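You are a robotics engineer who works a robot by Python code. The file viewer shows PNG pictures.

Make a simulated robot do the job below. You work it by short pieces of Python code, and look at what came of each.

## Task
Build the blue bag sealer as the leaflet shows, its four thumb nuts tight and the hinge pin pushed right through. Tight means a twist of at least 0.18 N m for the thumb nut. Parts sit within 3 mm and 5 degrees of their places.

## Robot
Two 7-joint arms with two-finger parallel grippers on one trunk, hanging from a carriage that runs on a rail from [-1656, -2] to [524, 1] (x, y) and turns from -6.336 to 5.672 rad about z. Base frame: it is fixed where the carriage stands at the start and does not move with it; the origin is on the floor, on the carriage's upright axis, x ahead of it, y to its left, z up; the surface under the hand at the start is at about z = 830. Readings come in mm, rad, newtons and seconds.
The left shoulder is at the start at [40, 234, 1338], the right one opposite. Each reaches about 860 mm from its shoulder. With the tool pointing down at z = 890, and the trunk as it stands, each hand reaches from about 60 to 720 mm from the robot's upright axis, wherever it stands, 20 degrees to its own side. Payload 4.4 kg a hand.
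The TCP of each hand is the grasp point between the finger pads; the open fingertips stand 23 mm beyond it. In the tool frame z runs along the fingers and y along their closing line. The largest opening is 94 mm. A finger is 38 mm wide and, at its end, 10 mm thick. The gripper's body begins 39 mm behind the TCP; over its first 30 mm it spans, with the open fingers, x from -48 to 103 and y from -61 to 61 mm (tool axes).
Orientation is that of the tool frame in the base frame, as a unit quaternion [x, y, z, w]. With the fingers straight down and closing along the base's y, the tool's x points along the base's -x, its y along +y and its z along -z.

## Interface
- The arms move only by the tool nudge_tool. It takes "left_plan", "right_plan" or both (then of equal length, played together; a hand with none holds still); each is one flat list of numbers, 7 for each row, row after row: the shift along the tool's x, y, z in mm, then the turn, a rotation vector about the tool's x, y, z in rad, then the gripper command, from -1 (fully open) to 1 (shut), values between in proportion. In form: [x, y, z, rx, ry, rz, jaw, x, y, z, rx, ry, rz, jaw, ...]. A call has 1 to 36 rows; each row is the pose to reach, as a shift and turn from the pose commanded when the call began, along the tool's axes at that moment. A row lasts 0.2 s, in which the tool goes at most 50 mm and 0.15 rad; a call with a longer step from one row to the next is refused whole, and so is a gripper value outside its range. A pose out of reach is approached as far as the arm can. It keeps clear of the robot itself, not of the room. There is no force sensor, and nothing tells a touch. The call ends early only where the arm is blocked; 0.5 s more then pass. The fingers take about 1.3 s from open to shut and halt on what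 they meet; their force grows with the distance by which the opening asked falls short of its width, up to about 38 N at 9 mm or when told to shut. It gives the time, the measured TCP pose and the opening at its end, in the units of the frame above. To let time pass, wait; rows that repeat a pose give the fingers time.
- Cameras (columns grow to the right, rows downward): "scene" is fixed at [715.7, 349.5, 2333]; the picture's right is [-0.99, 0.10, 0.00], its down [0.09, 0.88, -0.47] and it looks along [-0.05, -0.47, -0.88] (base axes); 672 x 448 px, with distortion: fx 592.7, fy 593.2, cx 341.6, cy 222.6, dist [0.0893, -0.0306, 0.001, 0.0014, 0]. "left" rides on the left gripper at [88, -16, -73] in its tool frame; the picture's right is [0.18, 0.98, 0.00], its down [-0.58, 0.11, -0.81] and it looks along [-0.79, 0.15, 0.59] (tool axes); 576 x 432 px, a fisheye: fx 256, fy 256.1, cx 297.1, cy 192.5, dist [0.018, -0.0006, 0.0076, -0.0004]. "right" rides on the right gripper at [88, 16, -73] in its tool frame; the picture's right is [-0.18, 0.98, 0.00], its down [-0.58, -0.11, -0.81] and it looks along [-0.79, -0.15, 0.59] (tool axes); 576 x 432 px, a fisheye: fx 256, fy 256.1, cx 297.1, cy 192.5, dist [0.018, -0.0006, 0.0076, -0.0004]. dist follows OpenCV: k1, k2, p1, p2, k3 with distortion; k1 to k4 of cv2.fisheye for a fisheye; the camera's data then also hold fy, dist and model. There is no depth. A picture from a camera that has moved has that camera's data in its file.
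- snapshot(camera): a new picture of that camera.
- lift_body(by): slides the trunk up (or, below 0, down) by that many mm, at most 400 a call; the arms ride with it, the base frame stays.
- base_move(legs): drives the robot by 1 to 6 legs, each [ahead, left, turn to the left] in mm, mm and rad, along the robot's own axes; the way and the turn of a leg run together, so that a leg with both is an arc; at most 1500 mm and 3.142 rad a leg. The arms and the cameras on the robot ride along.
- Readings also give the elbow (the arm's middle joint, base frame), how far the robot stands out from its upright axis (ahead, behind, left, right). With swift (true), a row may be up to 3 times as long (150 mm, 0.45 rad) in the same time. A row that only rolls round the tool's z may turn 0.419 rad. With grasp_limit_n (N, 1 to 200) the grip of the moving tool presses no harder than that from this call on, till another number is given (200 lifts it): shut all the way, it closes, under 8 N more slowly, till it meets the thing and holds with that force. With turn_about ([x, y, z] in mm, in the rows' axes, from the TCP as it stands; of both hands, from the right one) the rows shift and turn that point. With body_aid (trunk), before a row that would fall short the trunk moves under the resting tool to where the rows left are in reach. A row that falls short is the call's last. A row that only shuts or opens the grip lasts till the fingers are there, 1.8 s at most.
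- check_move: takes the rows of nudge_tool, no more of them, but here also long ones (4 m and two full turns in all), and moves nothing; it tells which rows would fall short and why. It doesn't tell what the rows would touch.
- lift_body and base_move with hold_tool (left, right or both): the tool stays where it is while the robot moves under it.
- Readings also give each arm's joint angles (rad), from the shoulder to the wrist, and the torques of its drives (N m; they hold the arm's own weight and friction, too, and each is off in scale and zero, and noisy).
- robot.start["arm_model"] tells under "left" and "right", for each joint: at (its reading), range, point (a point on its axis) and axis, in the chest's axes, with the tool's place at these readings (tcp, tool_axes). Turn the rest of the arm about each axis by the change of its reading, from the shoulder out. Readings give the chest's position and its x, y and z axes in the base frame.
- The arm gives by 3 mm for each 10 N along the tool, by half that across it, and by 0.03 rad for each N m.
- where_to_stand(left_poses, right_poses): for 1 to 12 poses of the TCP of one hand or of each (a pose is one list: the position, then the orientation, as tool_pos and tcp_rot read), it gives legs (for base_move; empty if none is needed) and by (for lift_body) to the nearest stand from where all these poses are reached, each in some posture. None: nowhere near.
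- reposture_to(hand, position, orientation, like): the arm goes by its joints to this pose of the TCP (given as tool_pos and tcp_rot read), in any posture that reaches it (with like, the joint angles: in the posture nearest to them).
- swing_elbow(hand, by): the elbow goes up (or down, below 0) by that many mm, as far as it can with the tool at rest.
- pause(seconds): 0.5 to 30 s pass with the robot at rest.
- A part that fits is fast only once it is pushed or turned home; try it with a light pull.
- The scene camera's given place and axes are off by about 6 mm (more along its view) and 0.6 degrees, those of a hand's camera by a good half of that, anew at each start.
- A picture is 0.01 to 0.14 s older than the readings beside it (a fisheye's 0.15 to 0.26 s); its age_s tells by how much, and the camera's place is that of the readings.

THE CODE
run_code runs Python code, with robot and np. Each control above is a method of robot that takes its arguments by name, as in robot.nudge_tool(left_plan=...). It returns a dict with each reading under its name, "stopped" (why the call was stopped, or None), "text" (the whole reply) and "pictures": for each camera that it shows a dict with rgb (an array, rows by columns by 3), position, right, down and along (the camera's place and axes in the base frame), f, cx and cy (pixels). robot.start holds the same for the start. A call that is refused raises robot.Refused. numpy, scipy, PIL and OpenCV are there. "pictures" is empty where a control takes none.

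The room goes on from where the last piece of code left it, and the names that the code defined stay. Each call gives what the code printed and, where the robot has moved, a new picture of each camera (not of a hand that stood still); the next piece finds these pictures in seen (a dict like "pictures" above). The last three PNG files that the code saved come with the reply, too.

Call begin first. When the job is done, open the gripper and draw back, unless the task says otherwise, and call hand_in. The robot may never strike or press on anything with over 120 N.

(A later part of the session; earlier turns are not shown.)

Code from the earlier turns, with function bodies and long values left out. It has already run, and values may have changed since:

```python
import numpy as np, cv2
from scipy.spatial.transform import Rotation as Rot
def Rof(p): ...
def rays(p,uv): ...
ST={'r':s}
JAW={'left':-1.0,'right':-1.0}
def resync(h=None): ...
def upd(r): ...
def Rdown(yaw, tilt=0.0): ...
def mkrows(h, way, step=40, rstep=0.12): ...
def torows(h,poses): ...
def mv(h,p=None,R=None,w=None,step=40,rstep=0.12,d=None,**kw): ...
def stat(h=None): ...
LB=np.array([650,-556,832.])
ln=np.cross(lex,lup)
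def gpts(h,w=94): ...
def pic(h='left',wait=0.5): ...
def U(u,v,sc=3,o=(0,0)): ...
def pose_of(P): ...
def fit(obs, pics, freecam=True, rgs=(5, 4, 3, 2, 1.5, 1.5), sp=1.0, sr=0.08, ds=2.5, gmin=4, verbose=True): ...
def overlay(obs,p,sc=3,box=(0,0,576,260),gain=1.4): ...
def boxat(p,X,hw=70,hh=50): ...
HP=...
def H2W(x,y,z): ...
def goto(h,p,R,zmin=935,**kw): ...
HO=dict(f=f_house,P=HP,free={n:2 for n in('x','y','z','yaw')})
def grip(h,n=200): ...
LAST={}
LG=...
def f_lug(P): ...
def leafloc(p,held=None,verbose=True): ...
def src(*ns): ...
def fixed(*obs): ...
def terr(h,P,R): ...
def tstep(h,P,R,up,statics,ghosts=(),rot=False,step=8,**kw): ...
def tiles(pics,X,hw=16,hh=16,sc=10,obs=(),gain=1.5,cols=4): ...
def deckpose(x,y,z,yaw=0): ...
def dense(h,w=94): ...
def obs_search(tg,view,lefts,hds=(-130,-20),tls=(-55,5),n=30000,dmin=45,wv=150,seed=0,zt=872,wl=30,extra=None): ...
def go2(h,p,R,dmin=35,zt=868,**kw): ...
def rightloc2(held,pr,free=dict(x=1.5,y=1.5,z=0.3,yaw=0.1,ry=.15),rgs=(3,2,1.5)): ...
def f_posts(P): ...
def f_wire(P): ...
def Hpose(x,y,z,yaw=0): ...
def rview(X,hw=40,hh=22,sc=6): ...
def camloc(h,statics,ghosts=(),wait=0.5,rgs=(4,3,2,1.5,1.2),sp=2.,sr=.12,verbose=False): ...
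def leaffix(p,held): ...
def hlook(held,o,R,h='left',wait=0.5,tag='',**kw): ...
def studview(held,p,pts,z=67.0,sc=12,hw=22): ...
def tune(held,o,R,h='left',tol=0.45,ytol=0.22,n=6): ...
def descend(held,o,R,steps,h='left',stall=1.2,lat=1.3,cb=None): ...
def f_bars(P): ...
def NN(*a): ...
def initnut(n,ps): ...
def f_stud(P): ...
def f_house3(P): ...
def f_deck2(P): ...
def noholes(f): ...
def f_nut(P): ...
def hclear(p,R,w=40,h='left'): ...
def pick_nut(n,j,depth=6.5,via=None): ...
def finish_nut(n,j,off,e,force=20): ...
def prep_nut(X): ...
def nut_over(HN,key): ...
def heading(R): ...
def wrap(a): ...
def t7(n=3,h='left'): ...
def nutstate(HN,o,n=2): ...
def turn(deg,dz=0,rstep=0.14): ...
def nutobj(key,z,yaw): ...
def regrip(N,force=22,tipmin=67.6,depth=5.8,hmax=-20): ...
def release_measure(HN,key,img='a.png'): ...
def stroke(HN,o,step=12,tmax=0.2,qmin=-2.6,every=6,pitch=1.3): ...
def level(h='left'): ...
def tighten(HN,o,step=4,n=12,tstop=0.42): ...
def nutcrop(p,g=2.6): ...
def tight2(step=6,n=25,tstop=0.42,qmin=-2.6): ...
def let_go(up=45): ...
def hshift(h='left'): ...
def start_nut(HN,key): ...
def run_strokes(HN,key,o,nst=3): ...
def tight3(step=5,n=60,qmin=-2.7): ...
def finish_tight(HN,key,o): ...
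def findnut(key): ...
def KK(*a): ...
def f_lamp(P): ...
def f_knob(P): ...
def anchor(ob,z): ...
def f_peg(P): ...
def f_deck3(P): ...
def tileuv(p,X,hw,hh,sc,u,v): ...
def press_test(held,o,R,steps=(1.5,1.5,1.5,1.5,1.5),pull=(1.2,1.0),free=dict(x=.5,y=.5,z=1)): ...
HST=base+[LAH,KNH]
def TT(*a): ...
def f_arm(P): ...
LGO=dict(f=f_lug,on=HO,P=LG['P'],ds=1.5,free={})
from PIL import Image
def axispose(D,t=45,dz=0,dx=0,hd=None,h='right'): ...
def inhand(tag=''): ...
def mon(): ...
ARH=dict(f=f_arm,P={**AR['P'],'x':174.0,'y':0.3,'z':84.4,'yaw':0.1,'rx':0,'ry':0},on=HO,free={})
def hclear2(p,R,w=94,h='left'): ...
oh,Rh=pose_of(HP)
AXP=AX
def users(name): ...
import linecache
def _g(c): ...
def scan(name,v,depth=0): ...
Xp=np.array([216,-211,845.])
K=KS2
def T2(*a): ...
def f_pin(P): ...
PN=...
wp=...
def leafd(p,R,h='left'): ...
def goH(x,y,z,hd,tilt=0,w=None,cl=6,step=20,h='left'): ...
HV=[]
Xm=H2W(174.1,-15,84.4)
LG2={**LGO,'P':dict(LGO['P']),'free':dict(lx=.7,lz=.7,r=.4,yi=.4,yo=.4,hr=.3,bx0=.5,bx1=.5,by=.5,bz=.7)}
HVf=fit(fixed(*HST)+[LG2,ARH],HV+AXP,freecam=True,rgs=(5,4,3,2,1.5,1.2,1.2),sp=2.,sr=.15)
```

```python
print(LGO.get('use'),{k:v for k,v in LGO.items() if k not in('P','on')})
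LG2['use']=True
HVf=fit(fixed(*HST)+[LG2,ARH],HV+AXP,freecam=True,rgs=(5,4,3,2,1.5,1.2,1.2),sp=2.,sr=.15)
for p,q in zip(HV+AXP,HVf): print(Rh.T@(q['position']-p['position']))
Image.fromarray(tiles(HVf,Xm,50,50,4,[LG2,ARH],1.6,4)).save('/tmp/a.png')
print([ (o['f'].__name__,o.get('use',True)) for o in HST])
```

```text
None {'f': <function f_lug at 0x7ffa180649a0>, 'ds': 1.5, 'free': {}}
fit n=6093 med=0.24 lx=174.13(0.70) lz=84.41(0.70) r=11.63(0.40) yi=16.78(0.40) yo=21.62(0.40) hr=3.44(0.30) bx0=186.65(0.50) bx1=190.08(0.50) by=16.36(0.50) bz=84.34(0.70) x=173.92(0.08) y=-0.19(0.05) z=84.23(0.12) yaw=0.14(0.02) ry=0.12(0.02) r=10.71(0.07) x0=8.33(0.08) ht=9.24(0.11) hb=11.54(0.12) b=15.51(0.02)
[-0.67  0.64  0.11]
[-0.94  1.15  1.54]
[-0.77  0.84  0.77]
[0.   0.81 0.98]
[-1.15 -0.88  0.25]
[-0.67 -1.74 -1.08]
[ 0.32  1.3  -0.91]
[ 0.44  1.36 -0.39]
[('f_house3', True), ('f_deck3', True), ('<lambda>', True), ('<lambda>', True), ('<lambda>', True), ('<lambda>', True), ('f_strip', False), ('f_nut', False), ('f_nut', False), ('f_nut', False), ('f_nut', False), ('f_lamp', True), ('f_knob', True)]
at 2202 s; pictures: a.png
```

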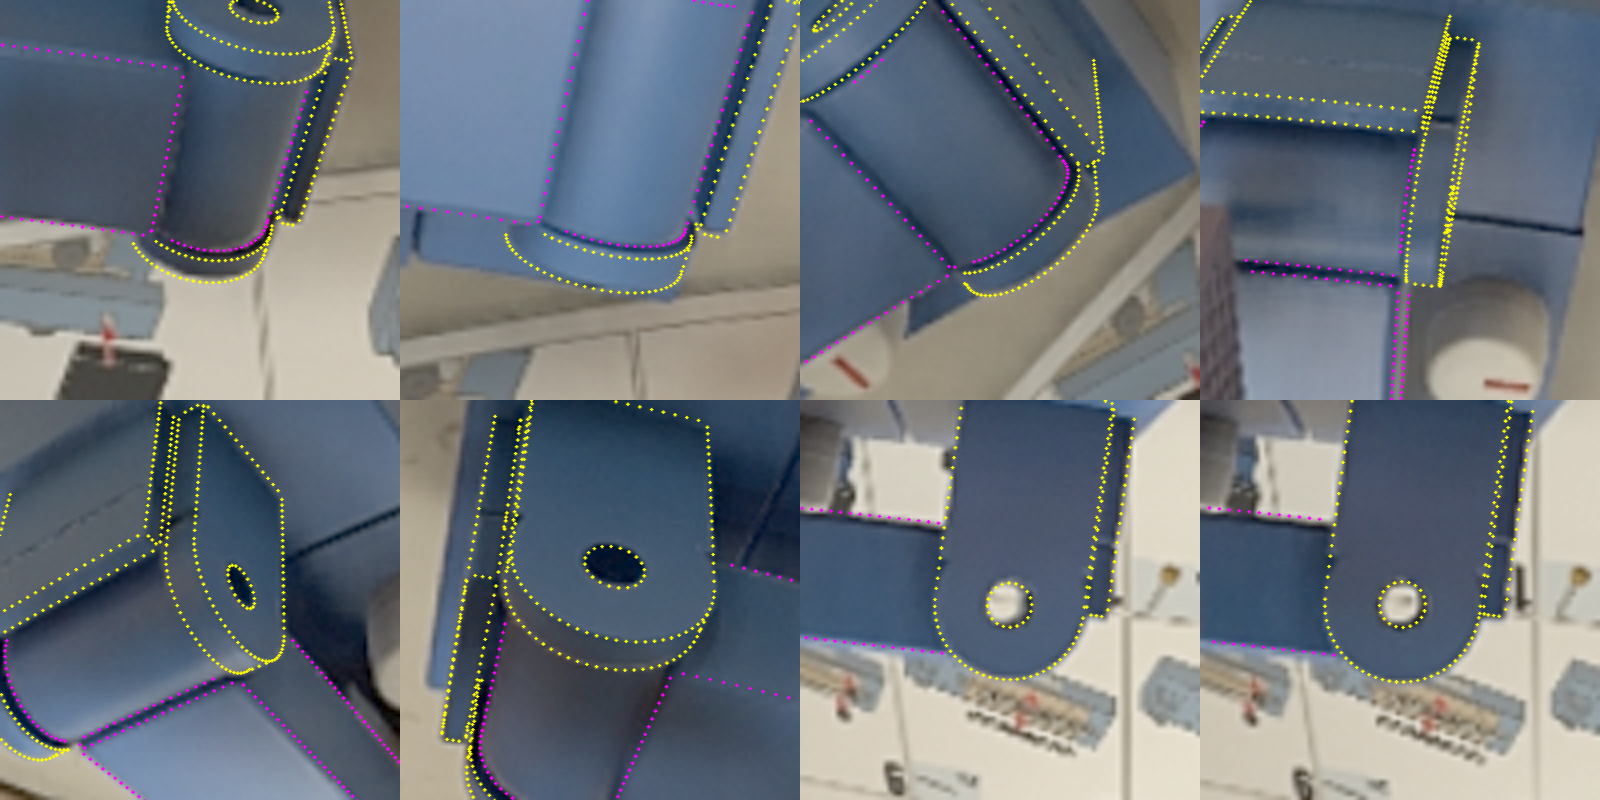

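```python
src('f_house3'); print(users('LG'))
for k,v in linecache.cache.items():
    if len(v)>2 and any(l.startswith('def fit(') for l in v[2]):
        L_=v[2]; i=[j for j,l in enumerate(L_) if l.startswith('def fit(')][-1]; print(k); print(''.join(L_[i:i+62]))
```

```text
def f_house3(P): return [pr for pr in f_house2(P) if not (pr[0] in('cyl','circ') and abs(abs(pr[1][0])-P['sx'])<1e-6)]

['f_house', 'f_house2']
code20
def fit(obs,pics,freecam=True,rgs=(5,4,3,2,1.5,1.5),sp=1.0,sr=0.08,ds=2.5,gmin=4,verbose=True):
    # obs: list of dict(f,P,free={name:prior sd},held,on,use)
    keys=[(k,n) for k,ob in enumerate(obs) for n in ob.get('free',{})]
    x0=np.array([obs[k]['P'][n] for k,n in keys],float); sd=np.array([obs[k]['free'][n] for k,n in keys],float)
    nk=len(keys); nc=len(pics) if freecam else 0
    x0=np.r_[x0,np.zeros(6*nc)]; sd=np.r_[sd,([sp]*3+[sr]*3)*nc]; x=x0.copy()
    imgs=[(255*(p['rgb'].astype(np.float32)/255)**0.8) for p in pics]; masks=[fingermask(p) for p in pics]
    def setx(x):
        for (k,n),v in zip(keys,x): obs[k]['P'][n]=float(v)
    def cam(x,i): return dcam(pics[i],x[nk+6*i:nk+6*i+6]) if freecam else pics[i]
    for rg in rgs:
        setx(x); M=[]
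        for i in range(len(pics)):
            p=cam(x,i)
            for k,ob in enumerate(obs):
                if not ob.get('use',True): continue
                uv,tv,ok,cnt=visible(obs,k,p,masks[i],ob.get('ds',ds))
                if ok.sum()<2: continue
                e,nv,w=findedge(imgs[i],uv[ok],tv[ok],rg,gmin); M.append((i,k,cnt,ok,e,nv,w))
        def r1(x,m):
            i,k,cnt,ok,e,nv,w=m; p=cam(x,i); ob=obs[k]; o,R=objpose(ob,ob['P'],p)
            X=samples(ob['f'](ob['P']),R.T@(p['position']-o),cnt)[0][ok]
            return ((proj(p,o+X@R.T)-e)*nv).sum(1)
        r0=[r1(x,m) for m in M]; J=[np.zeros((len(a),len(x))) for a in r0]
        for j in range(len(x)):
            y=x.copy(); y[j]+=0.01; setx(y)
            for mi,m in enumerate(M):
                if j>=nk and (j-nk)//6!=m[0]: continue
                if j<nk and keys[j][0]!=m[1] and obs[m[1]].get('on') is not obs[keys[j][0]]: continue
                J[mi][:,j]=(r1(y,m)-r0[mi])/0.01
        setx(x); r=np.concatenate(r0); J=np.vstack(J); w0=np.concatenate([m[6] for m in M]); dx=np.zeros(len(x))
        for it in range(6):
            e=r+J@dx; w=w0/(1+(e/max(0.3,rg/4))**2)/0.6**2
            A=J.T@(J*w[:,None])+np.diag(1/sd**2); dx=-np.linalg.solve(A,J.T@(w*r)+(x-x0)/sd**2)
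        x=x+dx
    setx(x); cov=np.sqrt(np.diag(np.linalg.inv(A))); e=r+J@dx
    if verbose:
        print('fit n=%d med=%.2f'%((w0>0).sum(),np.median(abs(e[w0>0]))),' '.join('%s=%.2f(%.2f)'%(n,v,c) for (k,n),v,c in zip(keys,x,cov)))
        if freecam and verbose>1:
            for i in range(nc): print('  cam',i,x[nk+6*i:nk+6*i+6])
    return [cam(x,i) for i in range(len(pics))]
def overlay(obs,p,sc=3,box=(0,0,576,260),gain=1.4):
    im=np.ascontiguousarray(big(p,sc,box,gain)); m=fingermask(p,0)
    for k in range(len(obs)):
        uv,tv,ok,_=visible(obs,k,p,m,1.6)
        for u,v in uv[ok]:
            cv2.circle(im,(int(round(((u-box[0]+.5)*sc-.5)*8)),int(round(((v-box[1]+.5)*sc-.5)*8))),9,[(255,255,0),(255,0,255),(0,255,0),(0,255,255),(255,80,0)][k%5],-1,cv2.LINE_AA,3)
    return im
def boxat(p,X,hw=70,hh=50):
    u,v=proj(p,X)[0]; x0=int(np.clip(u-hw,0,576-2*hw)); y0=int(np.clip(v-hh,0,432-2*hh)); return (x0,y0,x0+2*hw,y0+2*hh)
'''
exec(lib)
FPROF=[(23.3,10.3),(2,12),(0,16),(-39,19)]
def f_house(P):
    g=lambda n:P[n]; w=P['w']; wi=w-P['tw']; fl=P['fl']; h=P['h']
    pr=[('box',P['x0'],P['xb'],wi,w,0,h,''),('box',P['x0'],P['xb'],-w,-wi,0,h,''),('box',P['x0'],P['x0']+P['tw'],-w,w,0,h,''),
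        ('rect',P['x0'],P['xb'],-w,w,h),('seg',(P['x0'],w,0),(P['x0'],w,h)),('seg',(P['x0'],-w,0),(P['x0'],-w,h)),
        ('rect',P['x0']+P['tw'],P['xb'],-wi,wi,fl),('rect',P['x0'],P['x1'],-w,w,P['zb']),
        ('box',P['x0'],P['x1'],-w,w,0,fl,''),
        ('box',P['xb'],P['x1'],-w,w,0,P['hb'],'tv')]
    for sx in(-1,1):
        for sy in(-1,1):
at 2202 s; pictures: none, as the robot has not moved
```

```python
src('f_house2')
_lugs=f_lug(LG['P'])
def f_house4(P): return [pr for pr in f_house3(P) if pr not in _lugs]
print(len(f_house3(HP)),len(f_house4(HP)),len(_lugs))
HO['f']=f_house4
ARH['P'].update(r=10.75,ht=10.0,hb=10.3,x=174,z=84.2)
HVf=fit(fixed(*HST)+[LG2,ARH],HV+AXP,freecam=True,rgs=(5,4,3,2,1.5,1.2,1.2),sp=2.,sr=.15)
for p,q in zip(HV+AXP,HVf): print(Rh.T@(q['position']-p['position']))
Image.fromarray(tiles(HVf,Xm,50,50,4,[LG2,ARH],1.6,4)).save('/tmp/a.png')
```

```text
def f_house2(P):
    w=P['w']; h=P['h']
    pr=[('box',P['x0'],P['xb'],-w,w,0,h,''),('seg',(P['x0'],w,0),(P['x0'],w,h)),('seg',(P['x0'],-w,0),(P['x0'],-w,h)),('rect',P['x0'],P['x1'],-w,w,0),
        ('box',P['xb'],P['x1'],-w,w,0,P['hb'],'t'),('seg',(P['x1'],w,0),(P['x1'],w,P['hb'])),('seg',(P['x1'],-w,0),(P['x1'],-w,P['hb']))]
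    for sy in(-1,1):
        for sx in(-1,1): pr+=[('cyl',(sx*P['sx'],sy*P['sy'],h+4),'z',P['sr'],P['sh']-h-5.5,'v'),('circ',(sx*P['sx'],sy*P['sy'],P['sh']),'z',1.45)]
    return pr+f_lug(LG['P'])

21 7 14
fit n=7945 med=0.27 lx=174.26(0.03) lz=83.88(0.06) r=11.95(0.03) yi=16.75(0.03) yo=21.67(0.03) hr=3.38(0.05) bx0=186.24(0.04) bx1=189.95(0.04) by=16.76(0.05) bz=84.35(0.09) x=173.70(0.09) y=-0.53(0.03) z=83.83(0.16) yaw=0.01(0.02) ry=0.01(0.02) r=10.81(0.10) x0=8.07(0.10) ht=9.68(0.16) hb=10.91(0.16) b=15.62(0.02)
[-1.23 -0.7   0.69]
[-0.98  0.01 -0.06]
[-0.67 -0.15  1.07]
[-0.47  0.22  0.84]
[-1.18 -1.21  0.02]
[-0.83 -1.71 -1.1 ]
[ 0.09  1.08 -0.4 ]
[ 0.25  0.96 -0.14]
at 2202 s; pictures: a.png
```

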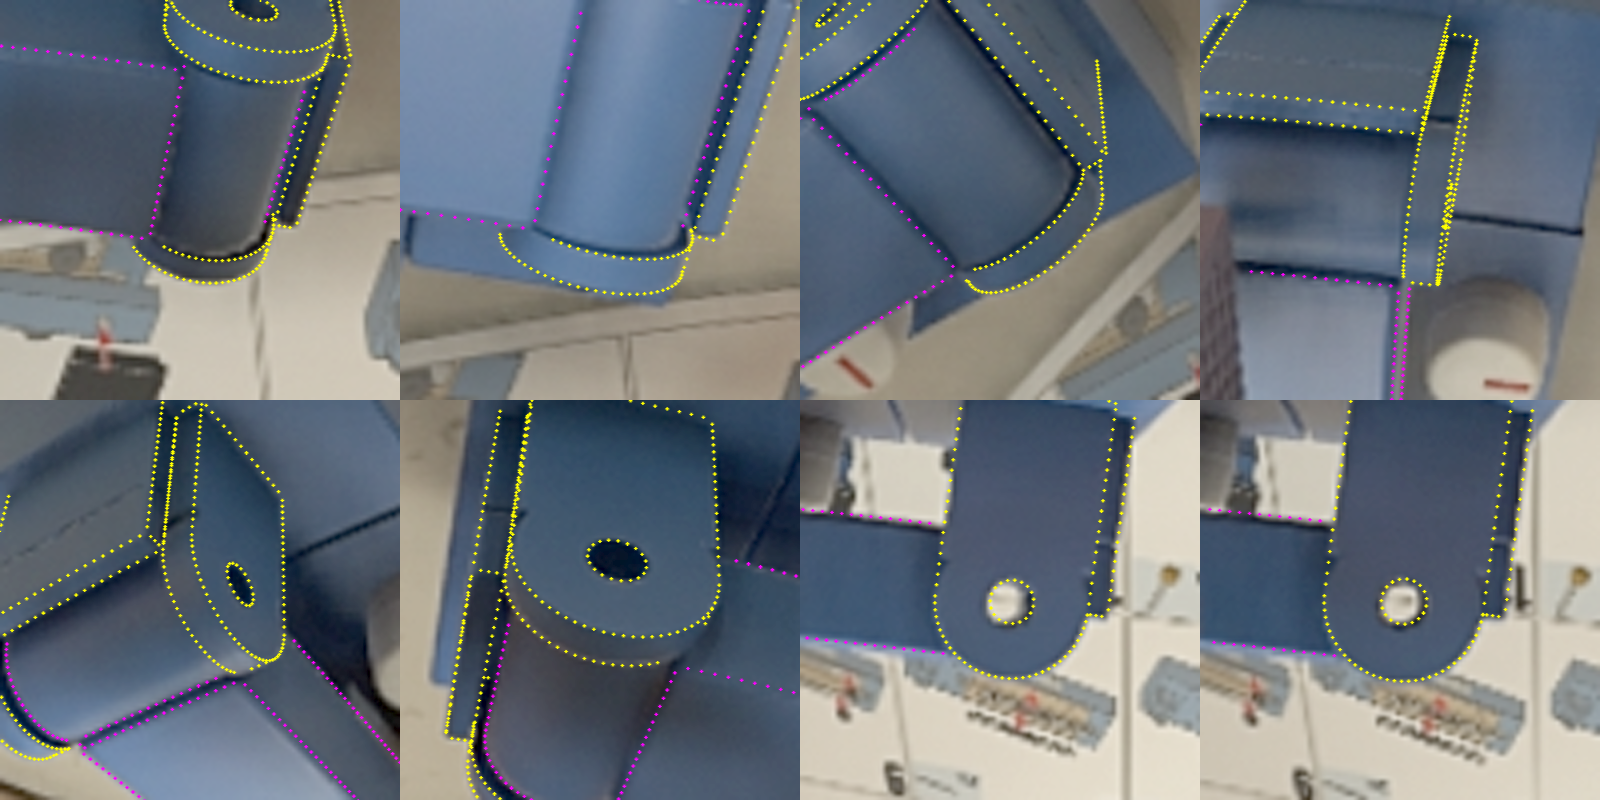

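```python
LG2['free']={}; ARH['free']={}
HS2=HST+[LG2,ARH]
for i in (0,1,2,3,6,7):
    p=(HV+AXP)[i]
    try:
        ql=leafloc(p,None,True); q=HVf[i]
        # where does each estimate put the entry hole, in the camera frame -> express difference in H axes
        Xe=H2W(174.26,-21.67,83.88); c1=Rof(q).T@(Xe-q['position']); W=ql['position']+Rof(ql)@c1
        print(i,'hole in leaf frame - H',Rh.T@(W-Xe),'rot',Rh.T@np.degrees(Rot.from_matrix(Rof(ql)@Rof(q).T).as_rotvec()))
    except Exception as ex: print(i,ex)
```

```text
0 operands could not be broadcast together with shapes (0,2) (0,) 
  leaf n 14 med px 0.04 d [-0.04  1.42 -0.09  0.   -0.   -0.01]
1 hole in leaf frame - H [ 0.5   1.31 -0.02] rot [ 0.   -0.04 -0.06]
  leaf n 14 med px 0.07 d [ 0.28  0.64  0.18  0.   -0.   -0.01]
2 hole in leaf frame - H [ 0.47  0.85 -0.8 ] rot [-0.06  0.02 -0.17]
3 operands could not be broadcast together with shapes (0,2) (0,) 
6 operands could not be broadcast together with shapes (0,2) (0,) 
7 operands could not be broadcast together with shapes (0,2) (0,)
at 2202 s; pictures: none, as the robot has not moved
```

```python
goH(174,20,165,-235,0)
assert goto('left',(380,-320,1000),Rdown(-227))
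go2('left',(250,-250,945),Rdown(-227)); resync('left')
PV=[]
for p_,hd in (((215,-212,915),-227),((200,-215,905),-190),((190,-205,905),-265),((200,-196,895),-227)):
    go2('left',p_,Rdown(hd),zt=865); PV.append(pic('left',0.8))
Image.fromarray(tiles(PV,Xp,60,60,6,[PN],1.5,2)).save('/tmp/a.png'); stat('left')
```

```text
min dist 98
min dist 74
min dist 61
min dist 53
min dist 60
left p [ 199.9 -198.   894.9] dp [-0.1 -2.  -0.1] drot(deg,base) [ 0.06 -0.15 -0.13] w 93.4 q [0.96, -0.27, -1.89, 1.66, 0.98, -1.51, -0.34] elb [500.0, -322.8, 1096.7]
at 2217 s; pictures: scene, left, a.png
```

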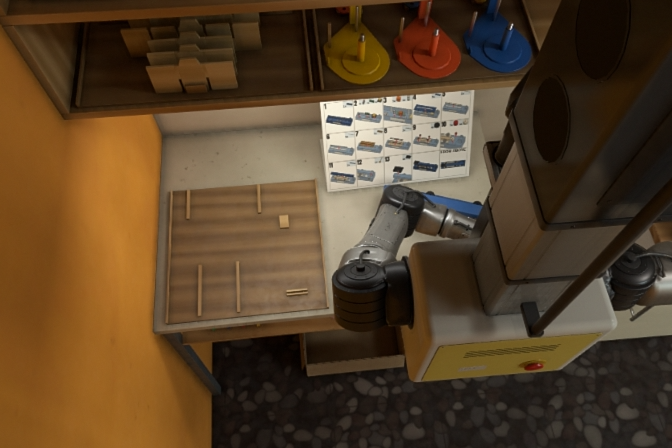

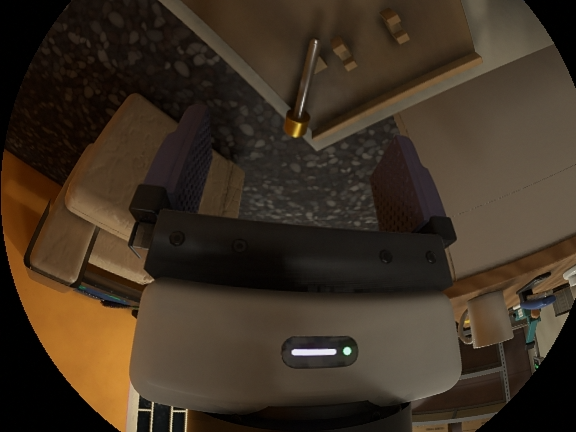

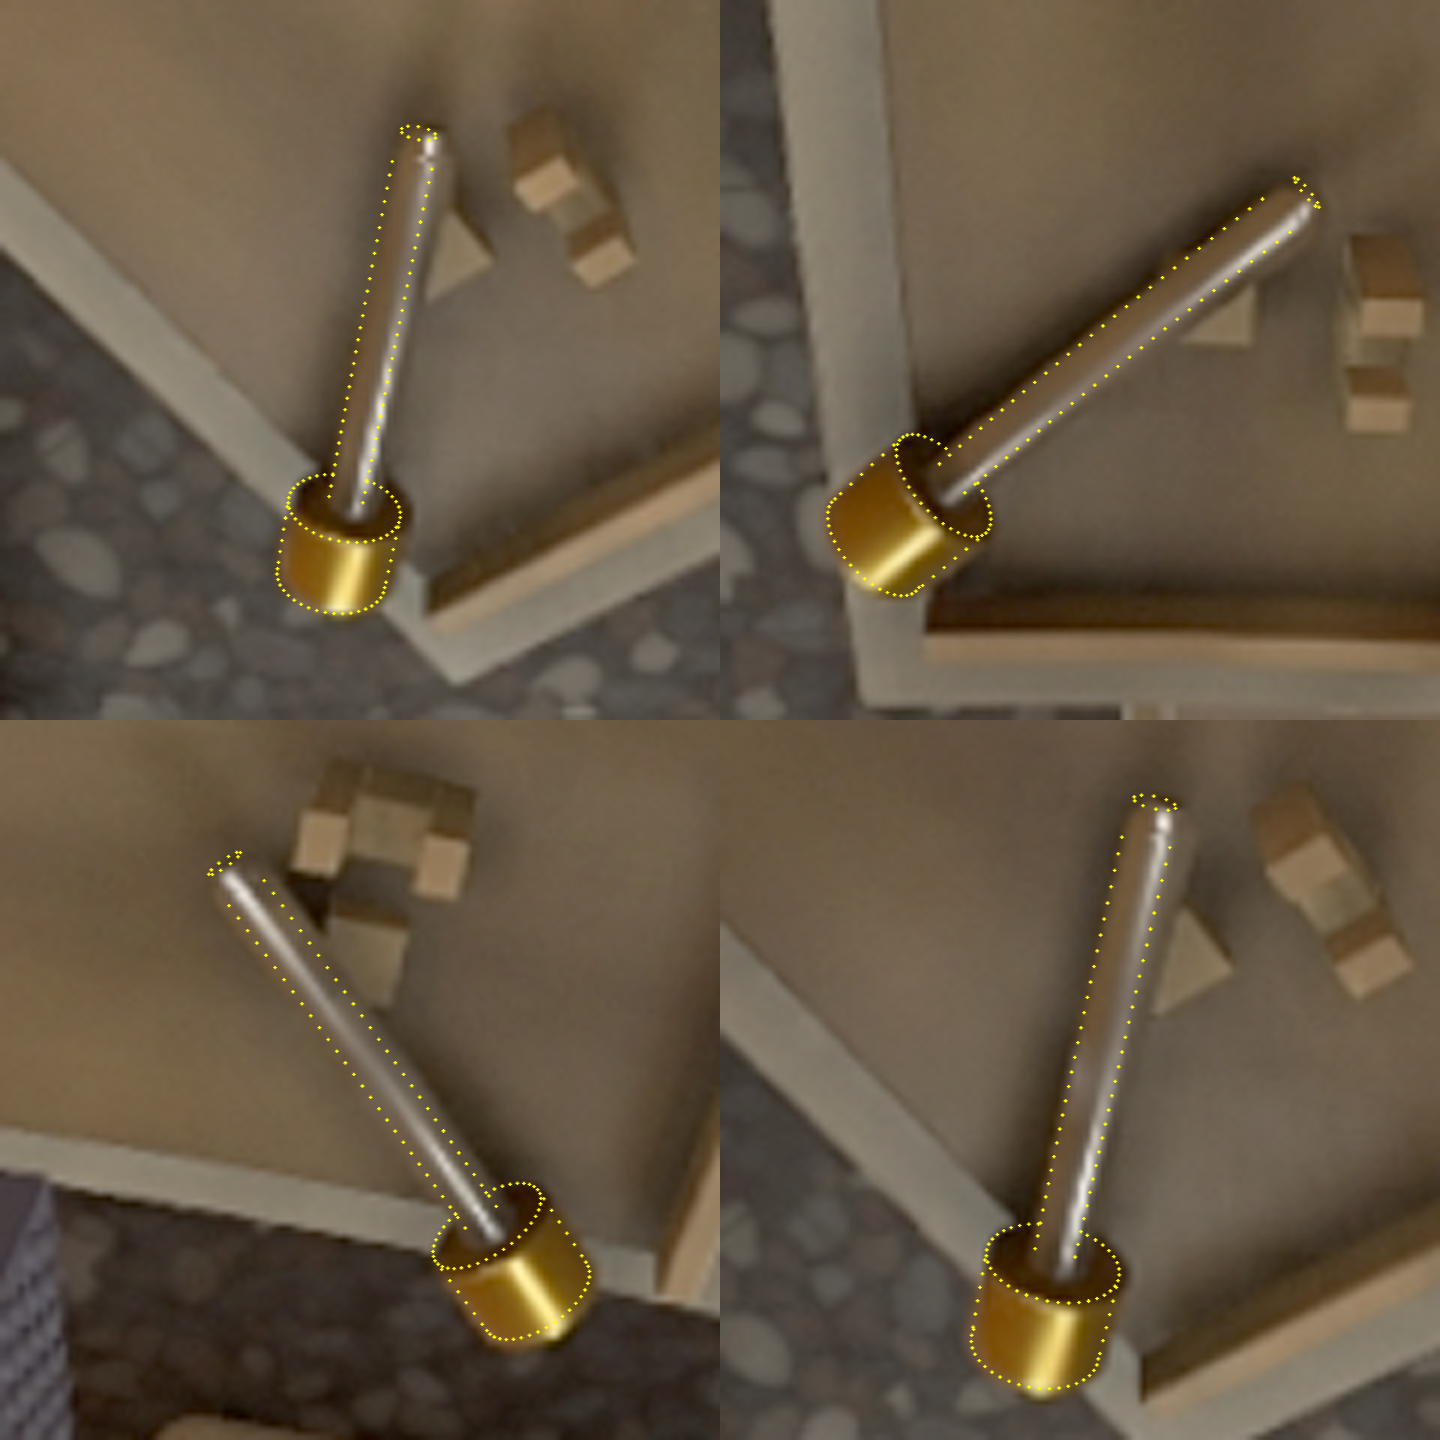

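```python
def f_pst(P):
    g=P; pr=[('box',g['r0'],g['r1'],g['ya'],g['yb'],g['fz'],g['rz'],'tv'),('seg',(g['r1'],g['yb'],g['fz']),(330,g['yb'],g['fz']))]
    for yc in (g['c1'],g['c2']):
        for s in (-1,1): pr+=[('box',g['cx']+s*g['cd']-g['ca'],g['cx']+s*g['cd']+g['ca'],yc-g['cb'],yc+g['cb'],g['fz'],g['cz'],'t')]
    pr+=[('box',g['bx']-g['ba'],g['bx']+g['ba'],g['by']-g['bb'],g['by']+g['bb'],g['fz'],g['bz'],'t')]
    pr+=[('seg',(g['tx'],g['ty'],830),(330,g['ty'],830)),('seg',(g['tx'],g['ty'],830),(g['tx'],-300,830))]
    return pr
c=T2((0,20,190),(1,800+60,300)) if False else None
print('table corner',rays(PV[0],[U(455,682,6,boxat(PV[0],Xp,60,60)[:2])])[0]*((830-PV[0]['position'][2])/rays(PV[0],[U(455,682,6,boxat(PV[0],Xp,60,60)[:2])])[0][2])+PV[0]['position'])
d_=rays(PV[3],[(478,58)])[0]; print('rim far end',PV[3]['position']+d_*(842-PV[3]['position'][2])/d_[2])
d_=rays(PV[3],[(393,19),(402,38)]); print('cradle2',[PV[3]['position']+a*(849.7-PV[3]['position'][2])/a[2] for a in d_])
```

```text
table corner [ 157.78 -182.72  830.  ]
rim far end [ 179.28 -308.94  842.  ]
cradle2 [array([ 225.72, -269.22,  849.7 ]), array([ 214.75, -269.01,  849.7 ])]
at 2217 s; pictures: none, as the robot has not moved
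```

```python
PST=dict(f=f_pst,ds=1.5,P=dict(x=0,y=0,z=0,yaw=0,r0=175.5,r1=180.3,ya=-309,yb=-190.8,fz=835.6,rz=842,c1=-239.5,c2=-268.8,cx=219.9,cd=5.4,ca=2.0,cb=2.9,cz=849.7,bx=221,ba=4.8,by=-222.6,bb=4.8,bz=839.8,tx=157.8,ty=-182.7),
 free=dict(r0=1,r1=1,ya=2,yb=1,rz=1,c1=1,c2=1,cx=1,cd=.5,ca=.5,cb=.5,cz=1,bx=1,ba=.5,by=1,bb=.5,bz=1,tx=2,ty=2,fz=.5))
PN['P'].update(x=200.0,y=-196.2,z=843.2,yaw=-46.8,ry=0,hr=7.4,hl=11.2,sr=2.95,sl=48.7,tl=3,tr=1.6)
def f_pinh(P): return [('cyl',(-P['hl'],0,0),'x',P['hr'],P['hl'],'tbv'),('cyl',(0,0,0),'x',P['sr'],P['sl']-P['tl'],'')]
PNh=dict(f=f_pinh,ds=0.8,P=PN['P'],free=dict(x=1,y=1,z=1,yaw=.3,hl=.5,hr=.3))
PVf=fit([PST,PNh],PV+K[:4],freecam=True,rgs=(4,3,2,1.5,1.2,1.2),sp=1.0,sr=.1)
for p,q in zip(PV+K[:4],PVf): print(q['position']-p['position'])
Image.fromarray(tiles(PVf[:4],Xp,60,60,6,[PN,PST],1.5,2)).save('/tmp/a.png')
```

```text
fit n=4242 med=0.15 r0=175.90(0.32) r1=180.30(0.32) ya=-310.17(0.36) yb=-191.17(0.28) rz=844.06(0.11) c1=-239.19(0.28) c2=-268.95(0.30) cx=219.87(0.29) cd=5.36(0.04) ca=1.89(0.04) cb=2.91(0.04) cz=850.89(0.14) bx=220.80(0.34) ba=4.75(0.19) by=-222.69(0.32) bb=4.66(0.17) bz=840.74(0.20) tx=156.36(0.34) ty=-180.67(0.29) fz=834.42(0.09) x=200.32(0.30) y=-196.21(0.28) z=843.94(0.10) yaw=-47.14(0.19) hl=11.44(0.06) hr=7.18(0.03)
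[-0.04  0.78  0.42]
[-0.37 -0.08  0.1 ]
[ 0.38 -0.05 -0.64]
[0.06 0.16 0.43]
[-0.02 -0.39  0.5 ]
[ 0.3  -0.37 -0.61]
[0.45 0.01 1.38]
[-0.89  0.03 -0.59]
at 2217 s; pictures: a.png
```

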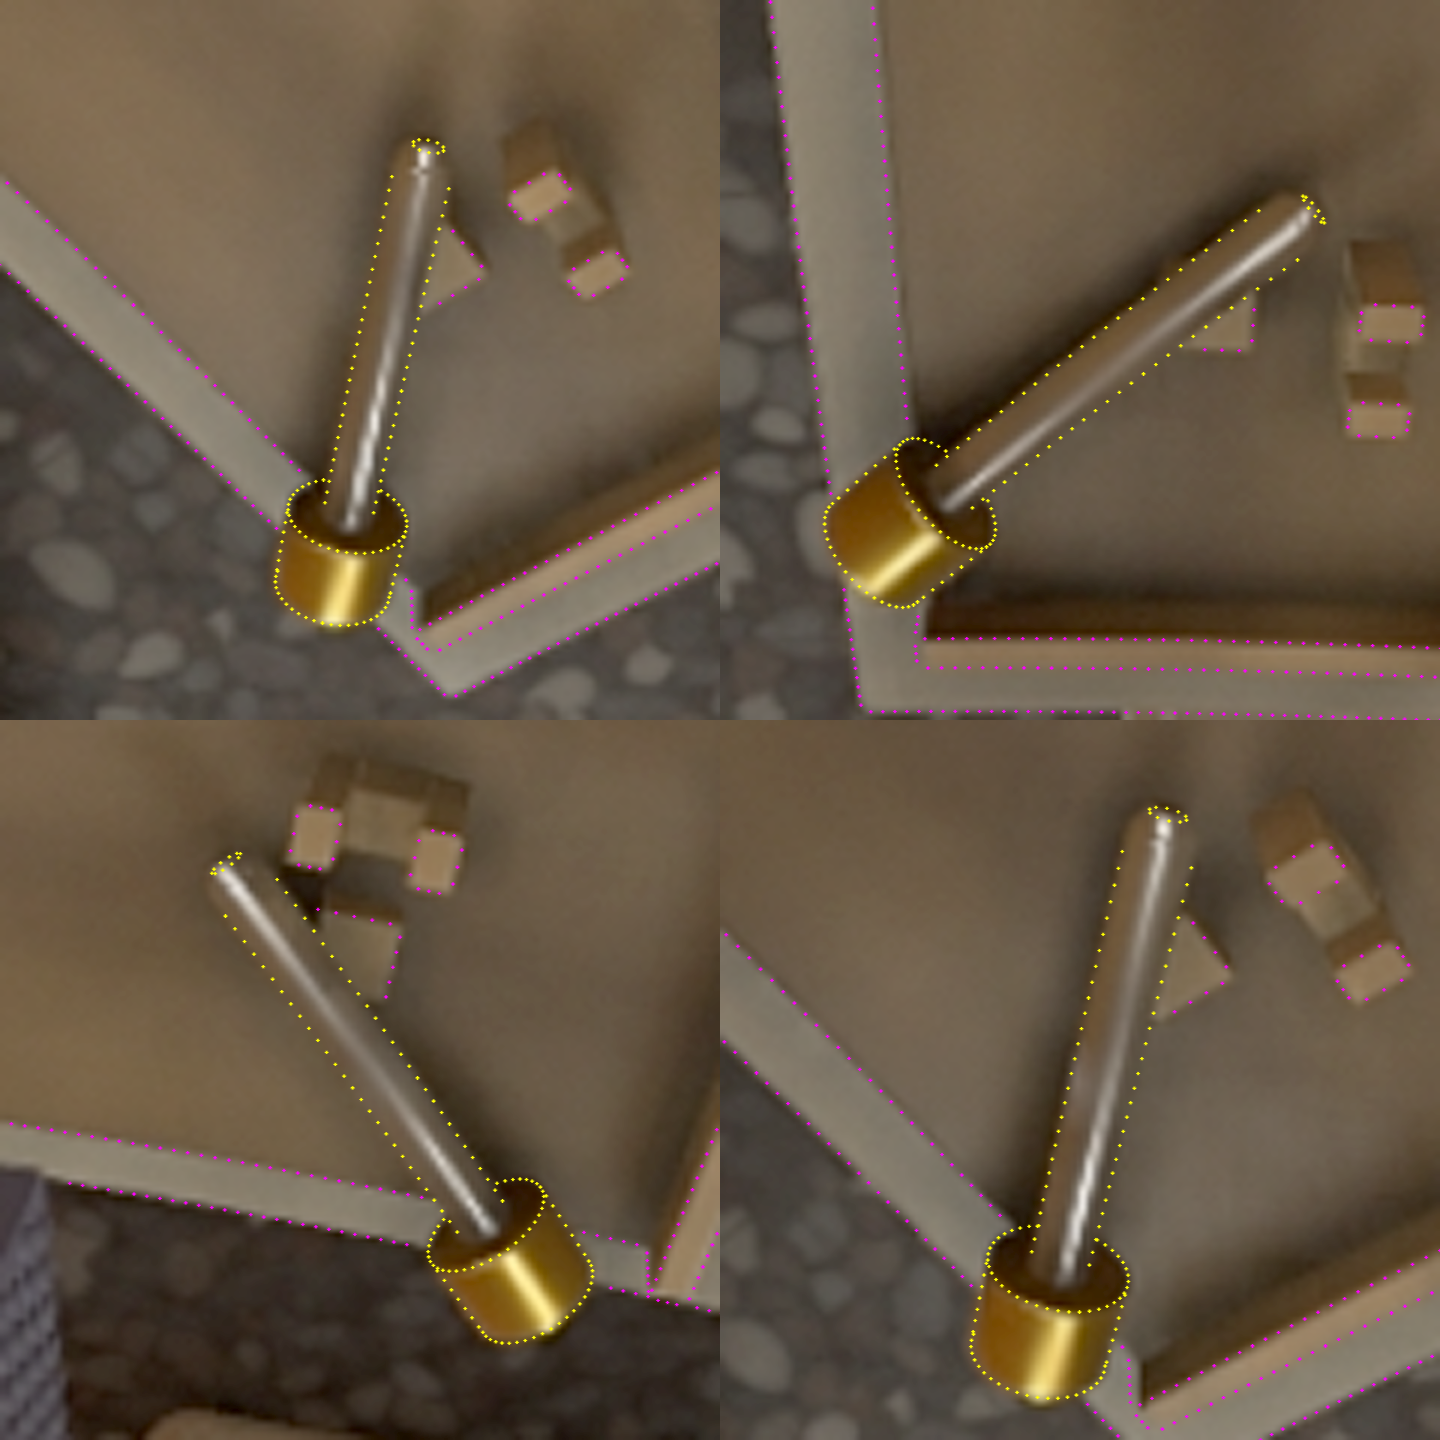

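```python
PST['free']={}; PNh['free']={}
po,pR=pose_of(PN['P']); pd=pR[:,0]; pn=pR[:,1]; print(pd,pn)
GR=Rot.from_rotvec(-pd*np.radians(8)).as_matrix()@Rdown(PN['P']['yaw']+180)
print('tool z',GR[:,2],'along n',GR[:,2]@pn)
GP=po+9*pd-GR[:,2]*20.2; print(GP)
assert GR[:,2]@pn<0
r=mv('left',GP-GR[:,2]*30,GR,w=19.5,step=10); upd(robot.pause(seconds=0.8))
camloc('left',[PST,PNh],verbose=True); terr('left',GP,GR)
e=tstep('left',GP,GR,16,[PST,PNh],rot=True)
print(ST['r']['left_width'])
Image.fromarray(overlay([PN,PST],LAST['left'],5,(180,0,440,200),1.5)).save('/tmp/a.png')
```

```text
[ 0.68 -0.73  0.  ] [0.73 0.68 0.  ]
tool z [-0.1  -0.09 -0.99] along n -0.13917310096006544
[ 208.5  -200.89  863.94]
fit n=468 med=0.13 
tool err (x,y,up) [ 0.77 -0.17 29.11] rot [ 0.08 -0.02 -0.02] vis-meas [0.37 0.28 1.09] meas-cmd [-0.06 -1.05 -1.95]
tool err (x,y,up) [ 0.04  0.35 17.28] rot [ 0.11 -0.03 -0.04] vis-meas [ 0.55 -0.04  0.2 ] meas-cmd [ 0.18 -0.39  0.16]
19.0
at 2221 s; pictures: scene, left, a.png
```

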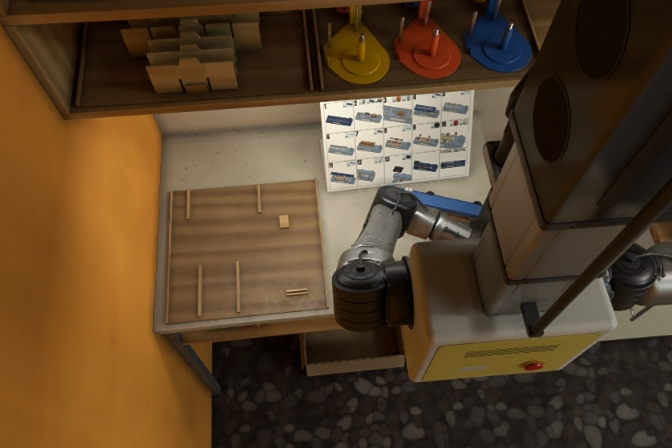

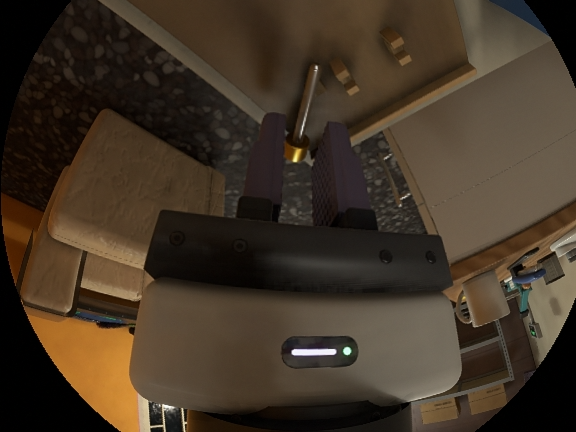

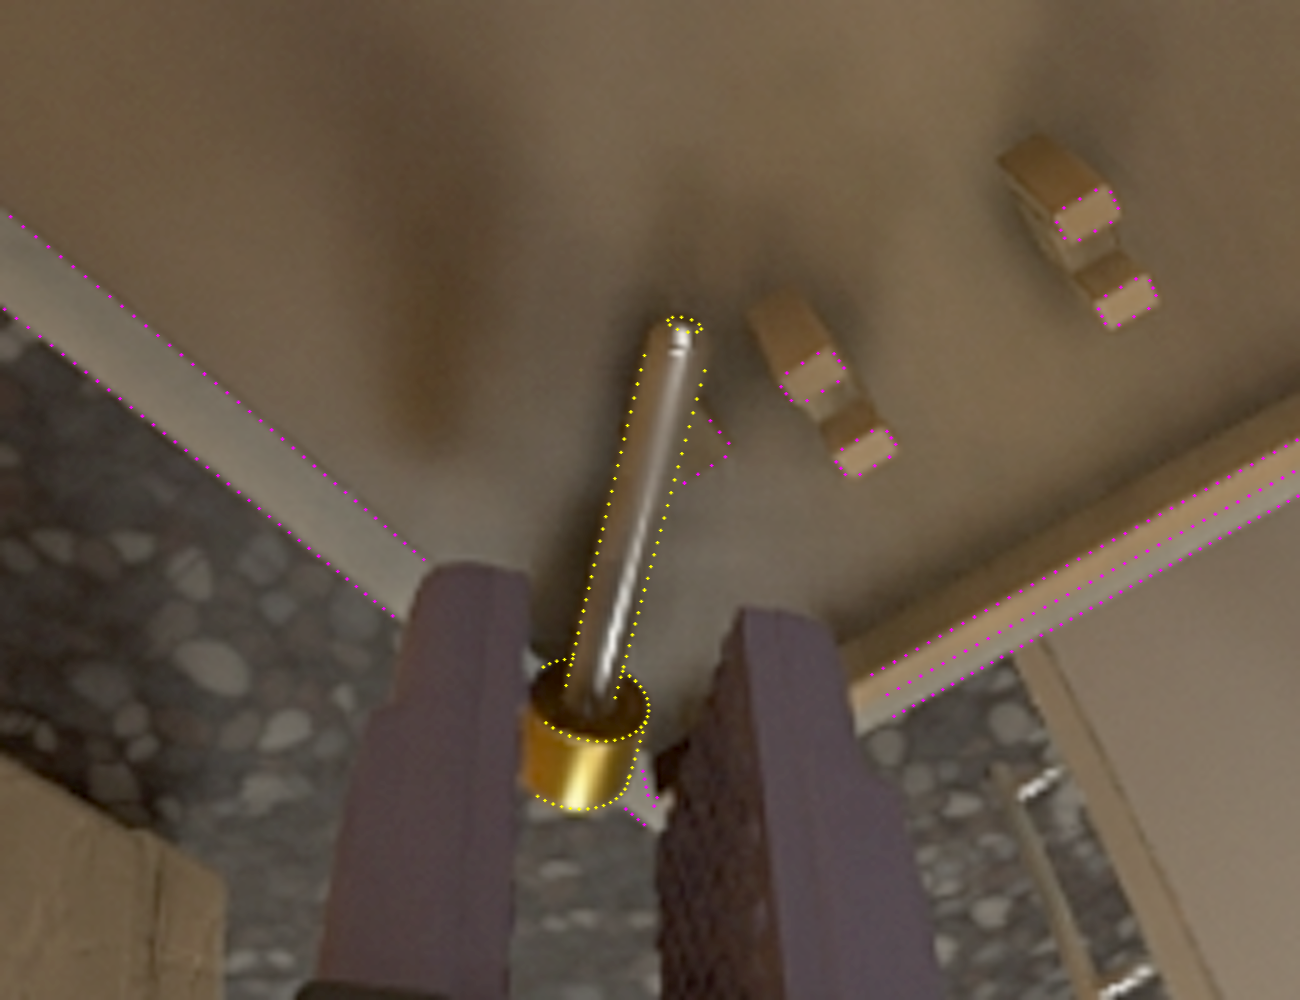

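```python
e=tstep('left',GP,GR,9,[PST,PNh],step=4)
e=tstep('left',GP,GR,4,[PST,PNh],step=3)
Image.fromarray(overlay([PN,PST],LAST['left'],5,(180,0,440,200),1.5)).save('/tmp/a.png')
if abs(e[1])<0.9:
    e=tstep('left',GP,GR,0,[PST,PNh],step=2)
Image.fromarray(overlay([PN,PST],LAST['left'],5,(180,0,440,200),1.5)).save('/tmp/b.png')
```

```text
tool err (x,y,up) [-0.24  0.05  8.67] rot [ 0.13 -0.02 -0.04] vis-meas [ 1.46 -0.66  0.72] meas-cmd [-0.9   0.41 -0.7 ]
tool err (x,y,up) [ 0.52 -0.15  4.21] rot [ 0.1  -0.06 -0.05] vis-meas [0.88 1.02 1.33] meas-cmd [-0.05 -1.75 -1.08]
tool err (x,y,up) [ 0.01 -0.38  0.68] rot [ 0.09  0.09 -0.07] vis-meas [0.6  0.71 0.77] meas-cmd [ 0.02 -1.63  0.22]
at 2225 s; pictures: scene, left, a.png, b.png
```

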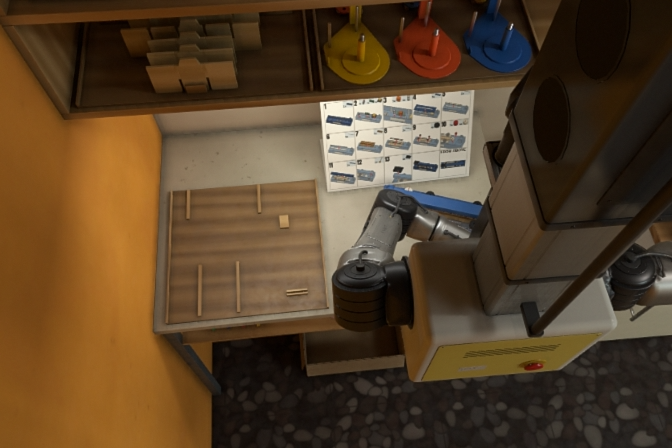

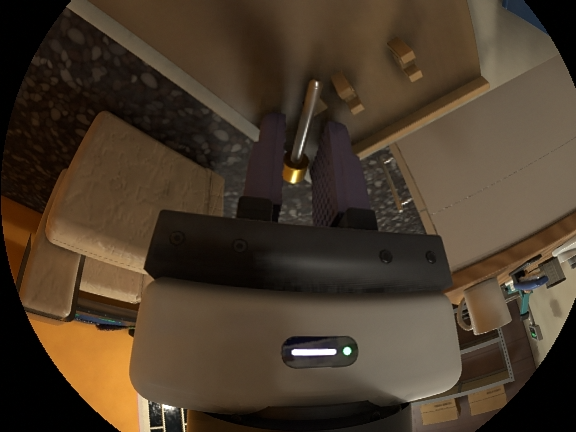

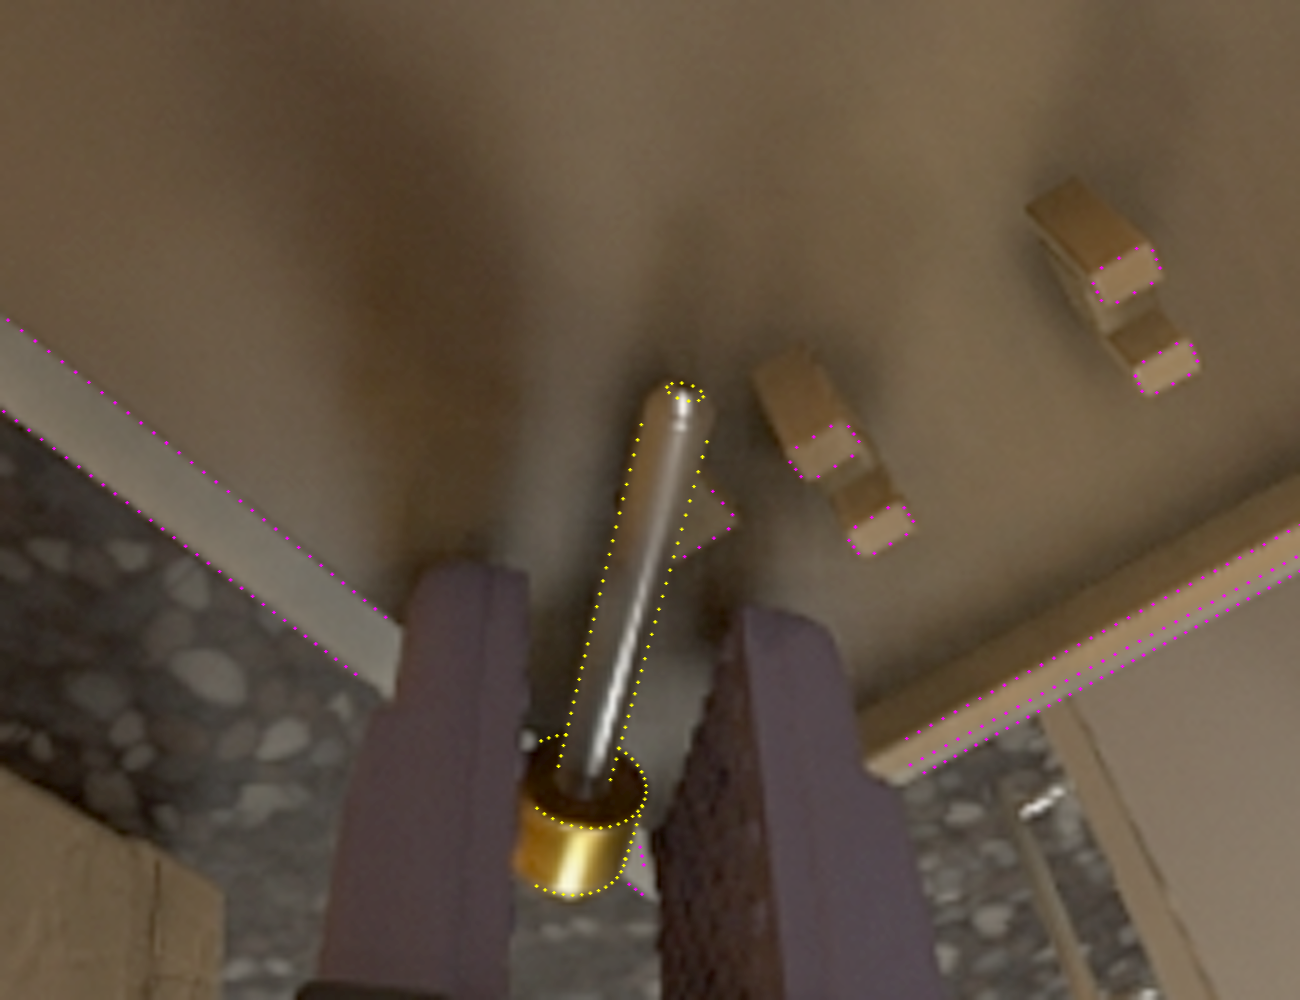

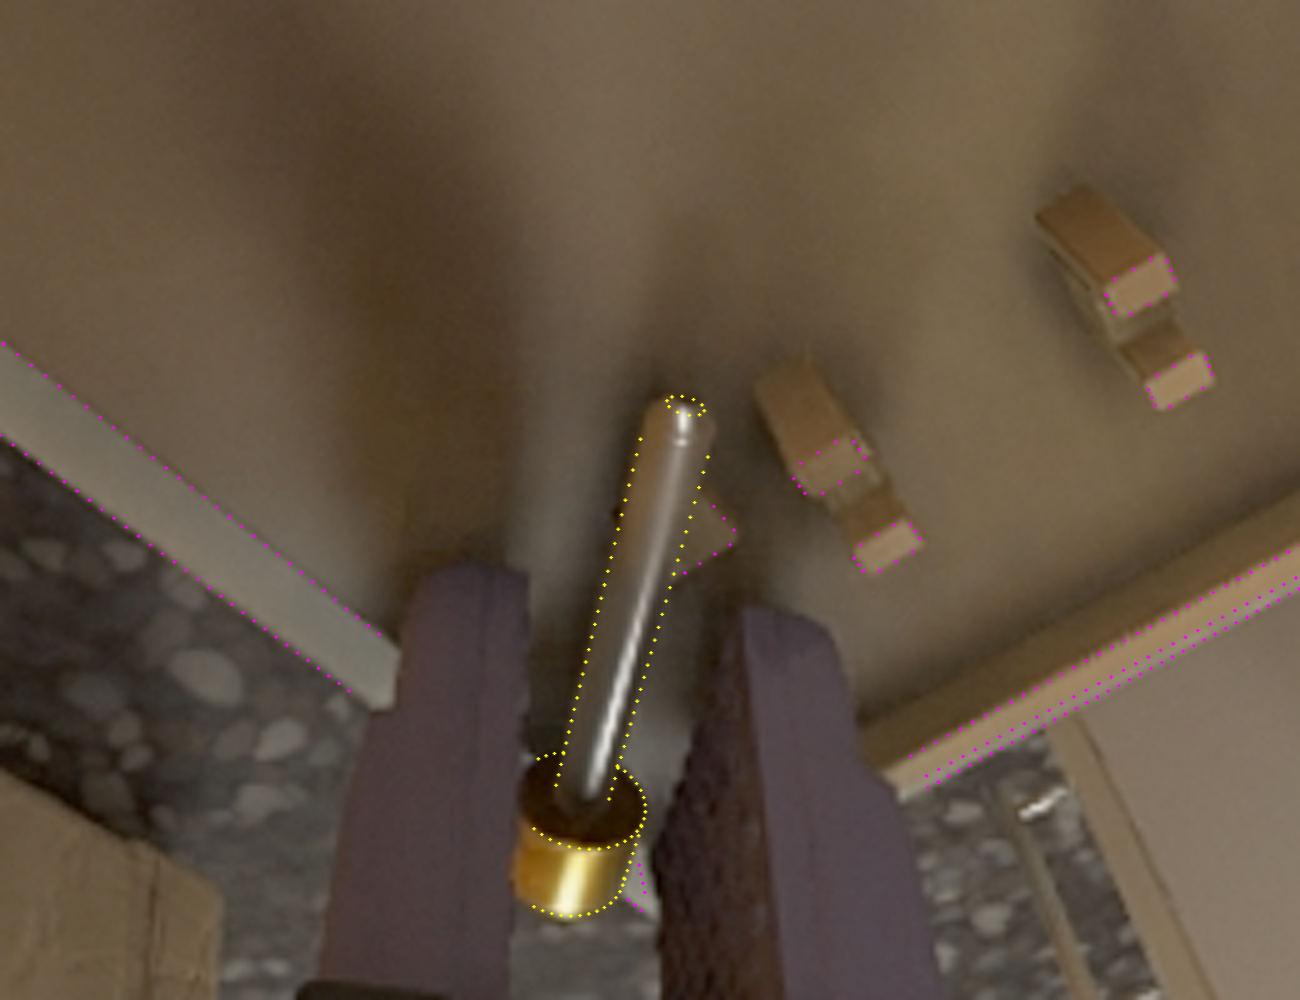

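```python
mv('left',d=GR[:,2]*1.0,step=2); camloc('left',[PST,PNh]); terr('left',GP,GR)
grip('left',7); camloc('left',[PST],[PNh]); terr('left',GP,GR)
Image.fromarray(overlay([PN,PST],LAST['left'],5,(180,0,440,200),1.5)).save('/tmp/a.png')
```

```text
tool err (x,y,up) [ 0.04 -0.37  0.59] rot [ 0.1   0.21 -0.07] vis-meas [0.62 0.69 0.78] meas-cmd [ 0.13 -1.54  1.11]
width 14.0
tool err (x,y,up) [ 0.43 -1.93  1.68] rot [ 0.08 -0.07 -0.16] vis-meas [ 0.67 -0.15  0.07] meas-cmd [-0.67 -1.94  3.11]
at 2228 s; pictures: scene, left, a.png
```

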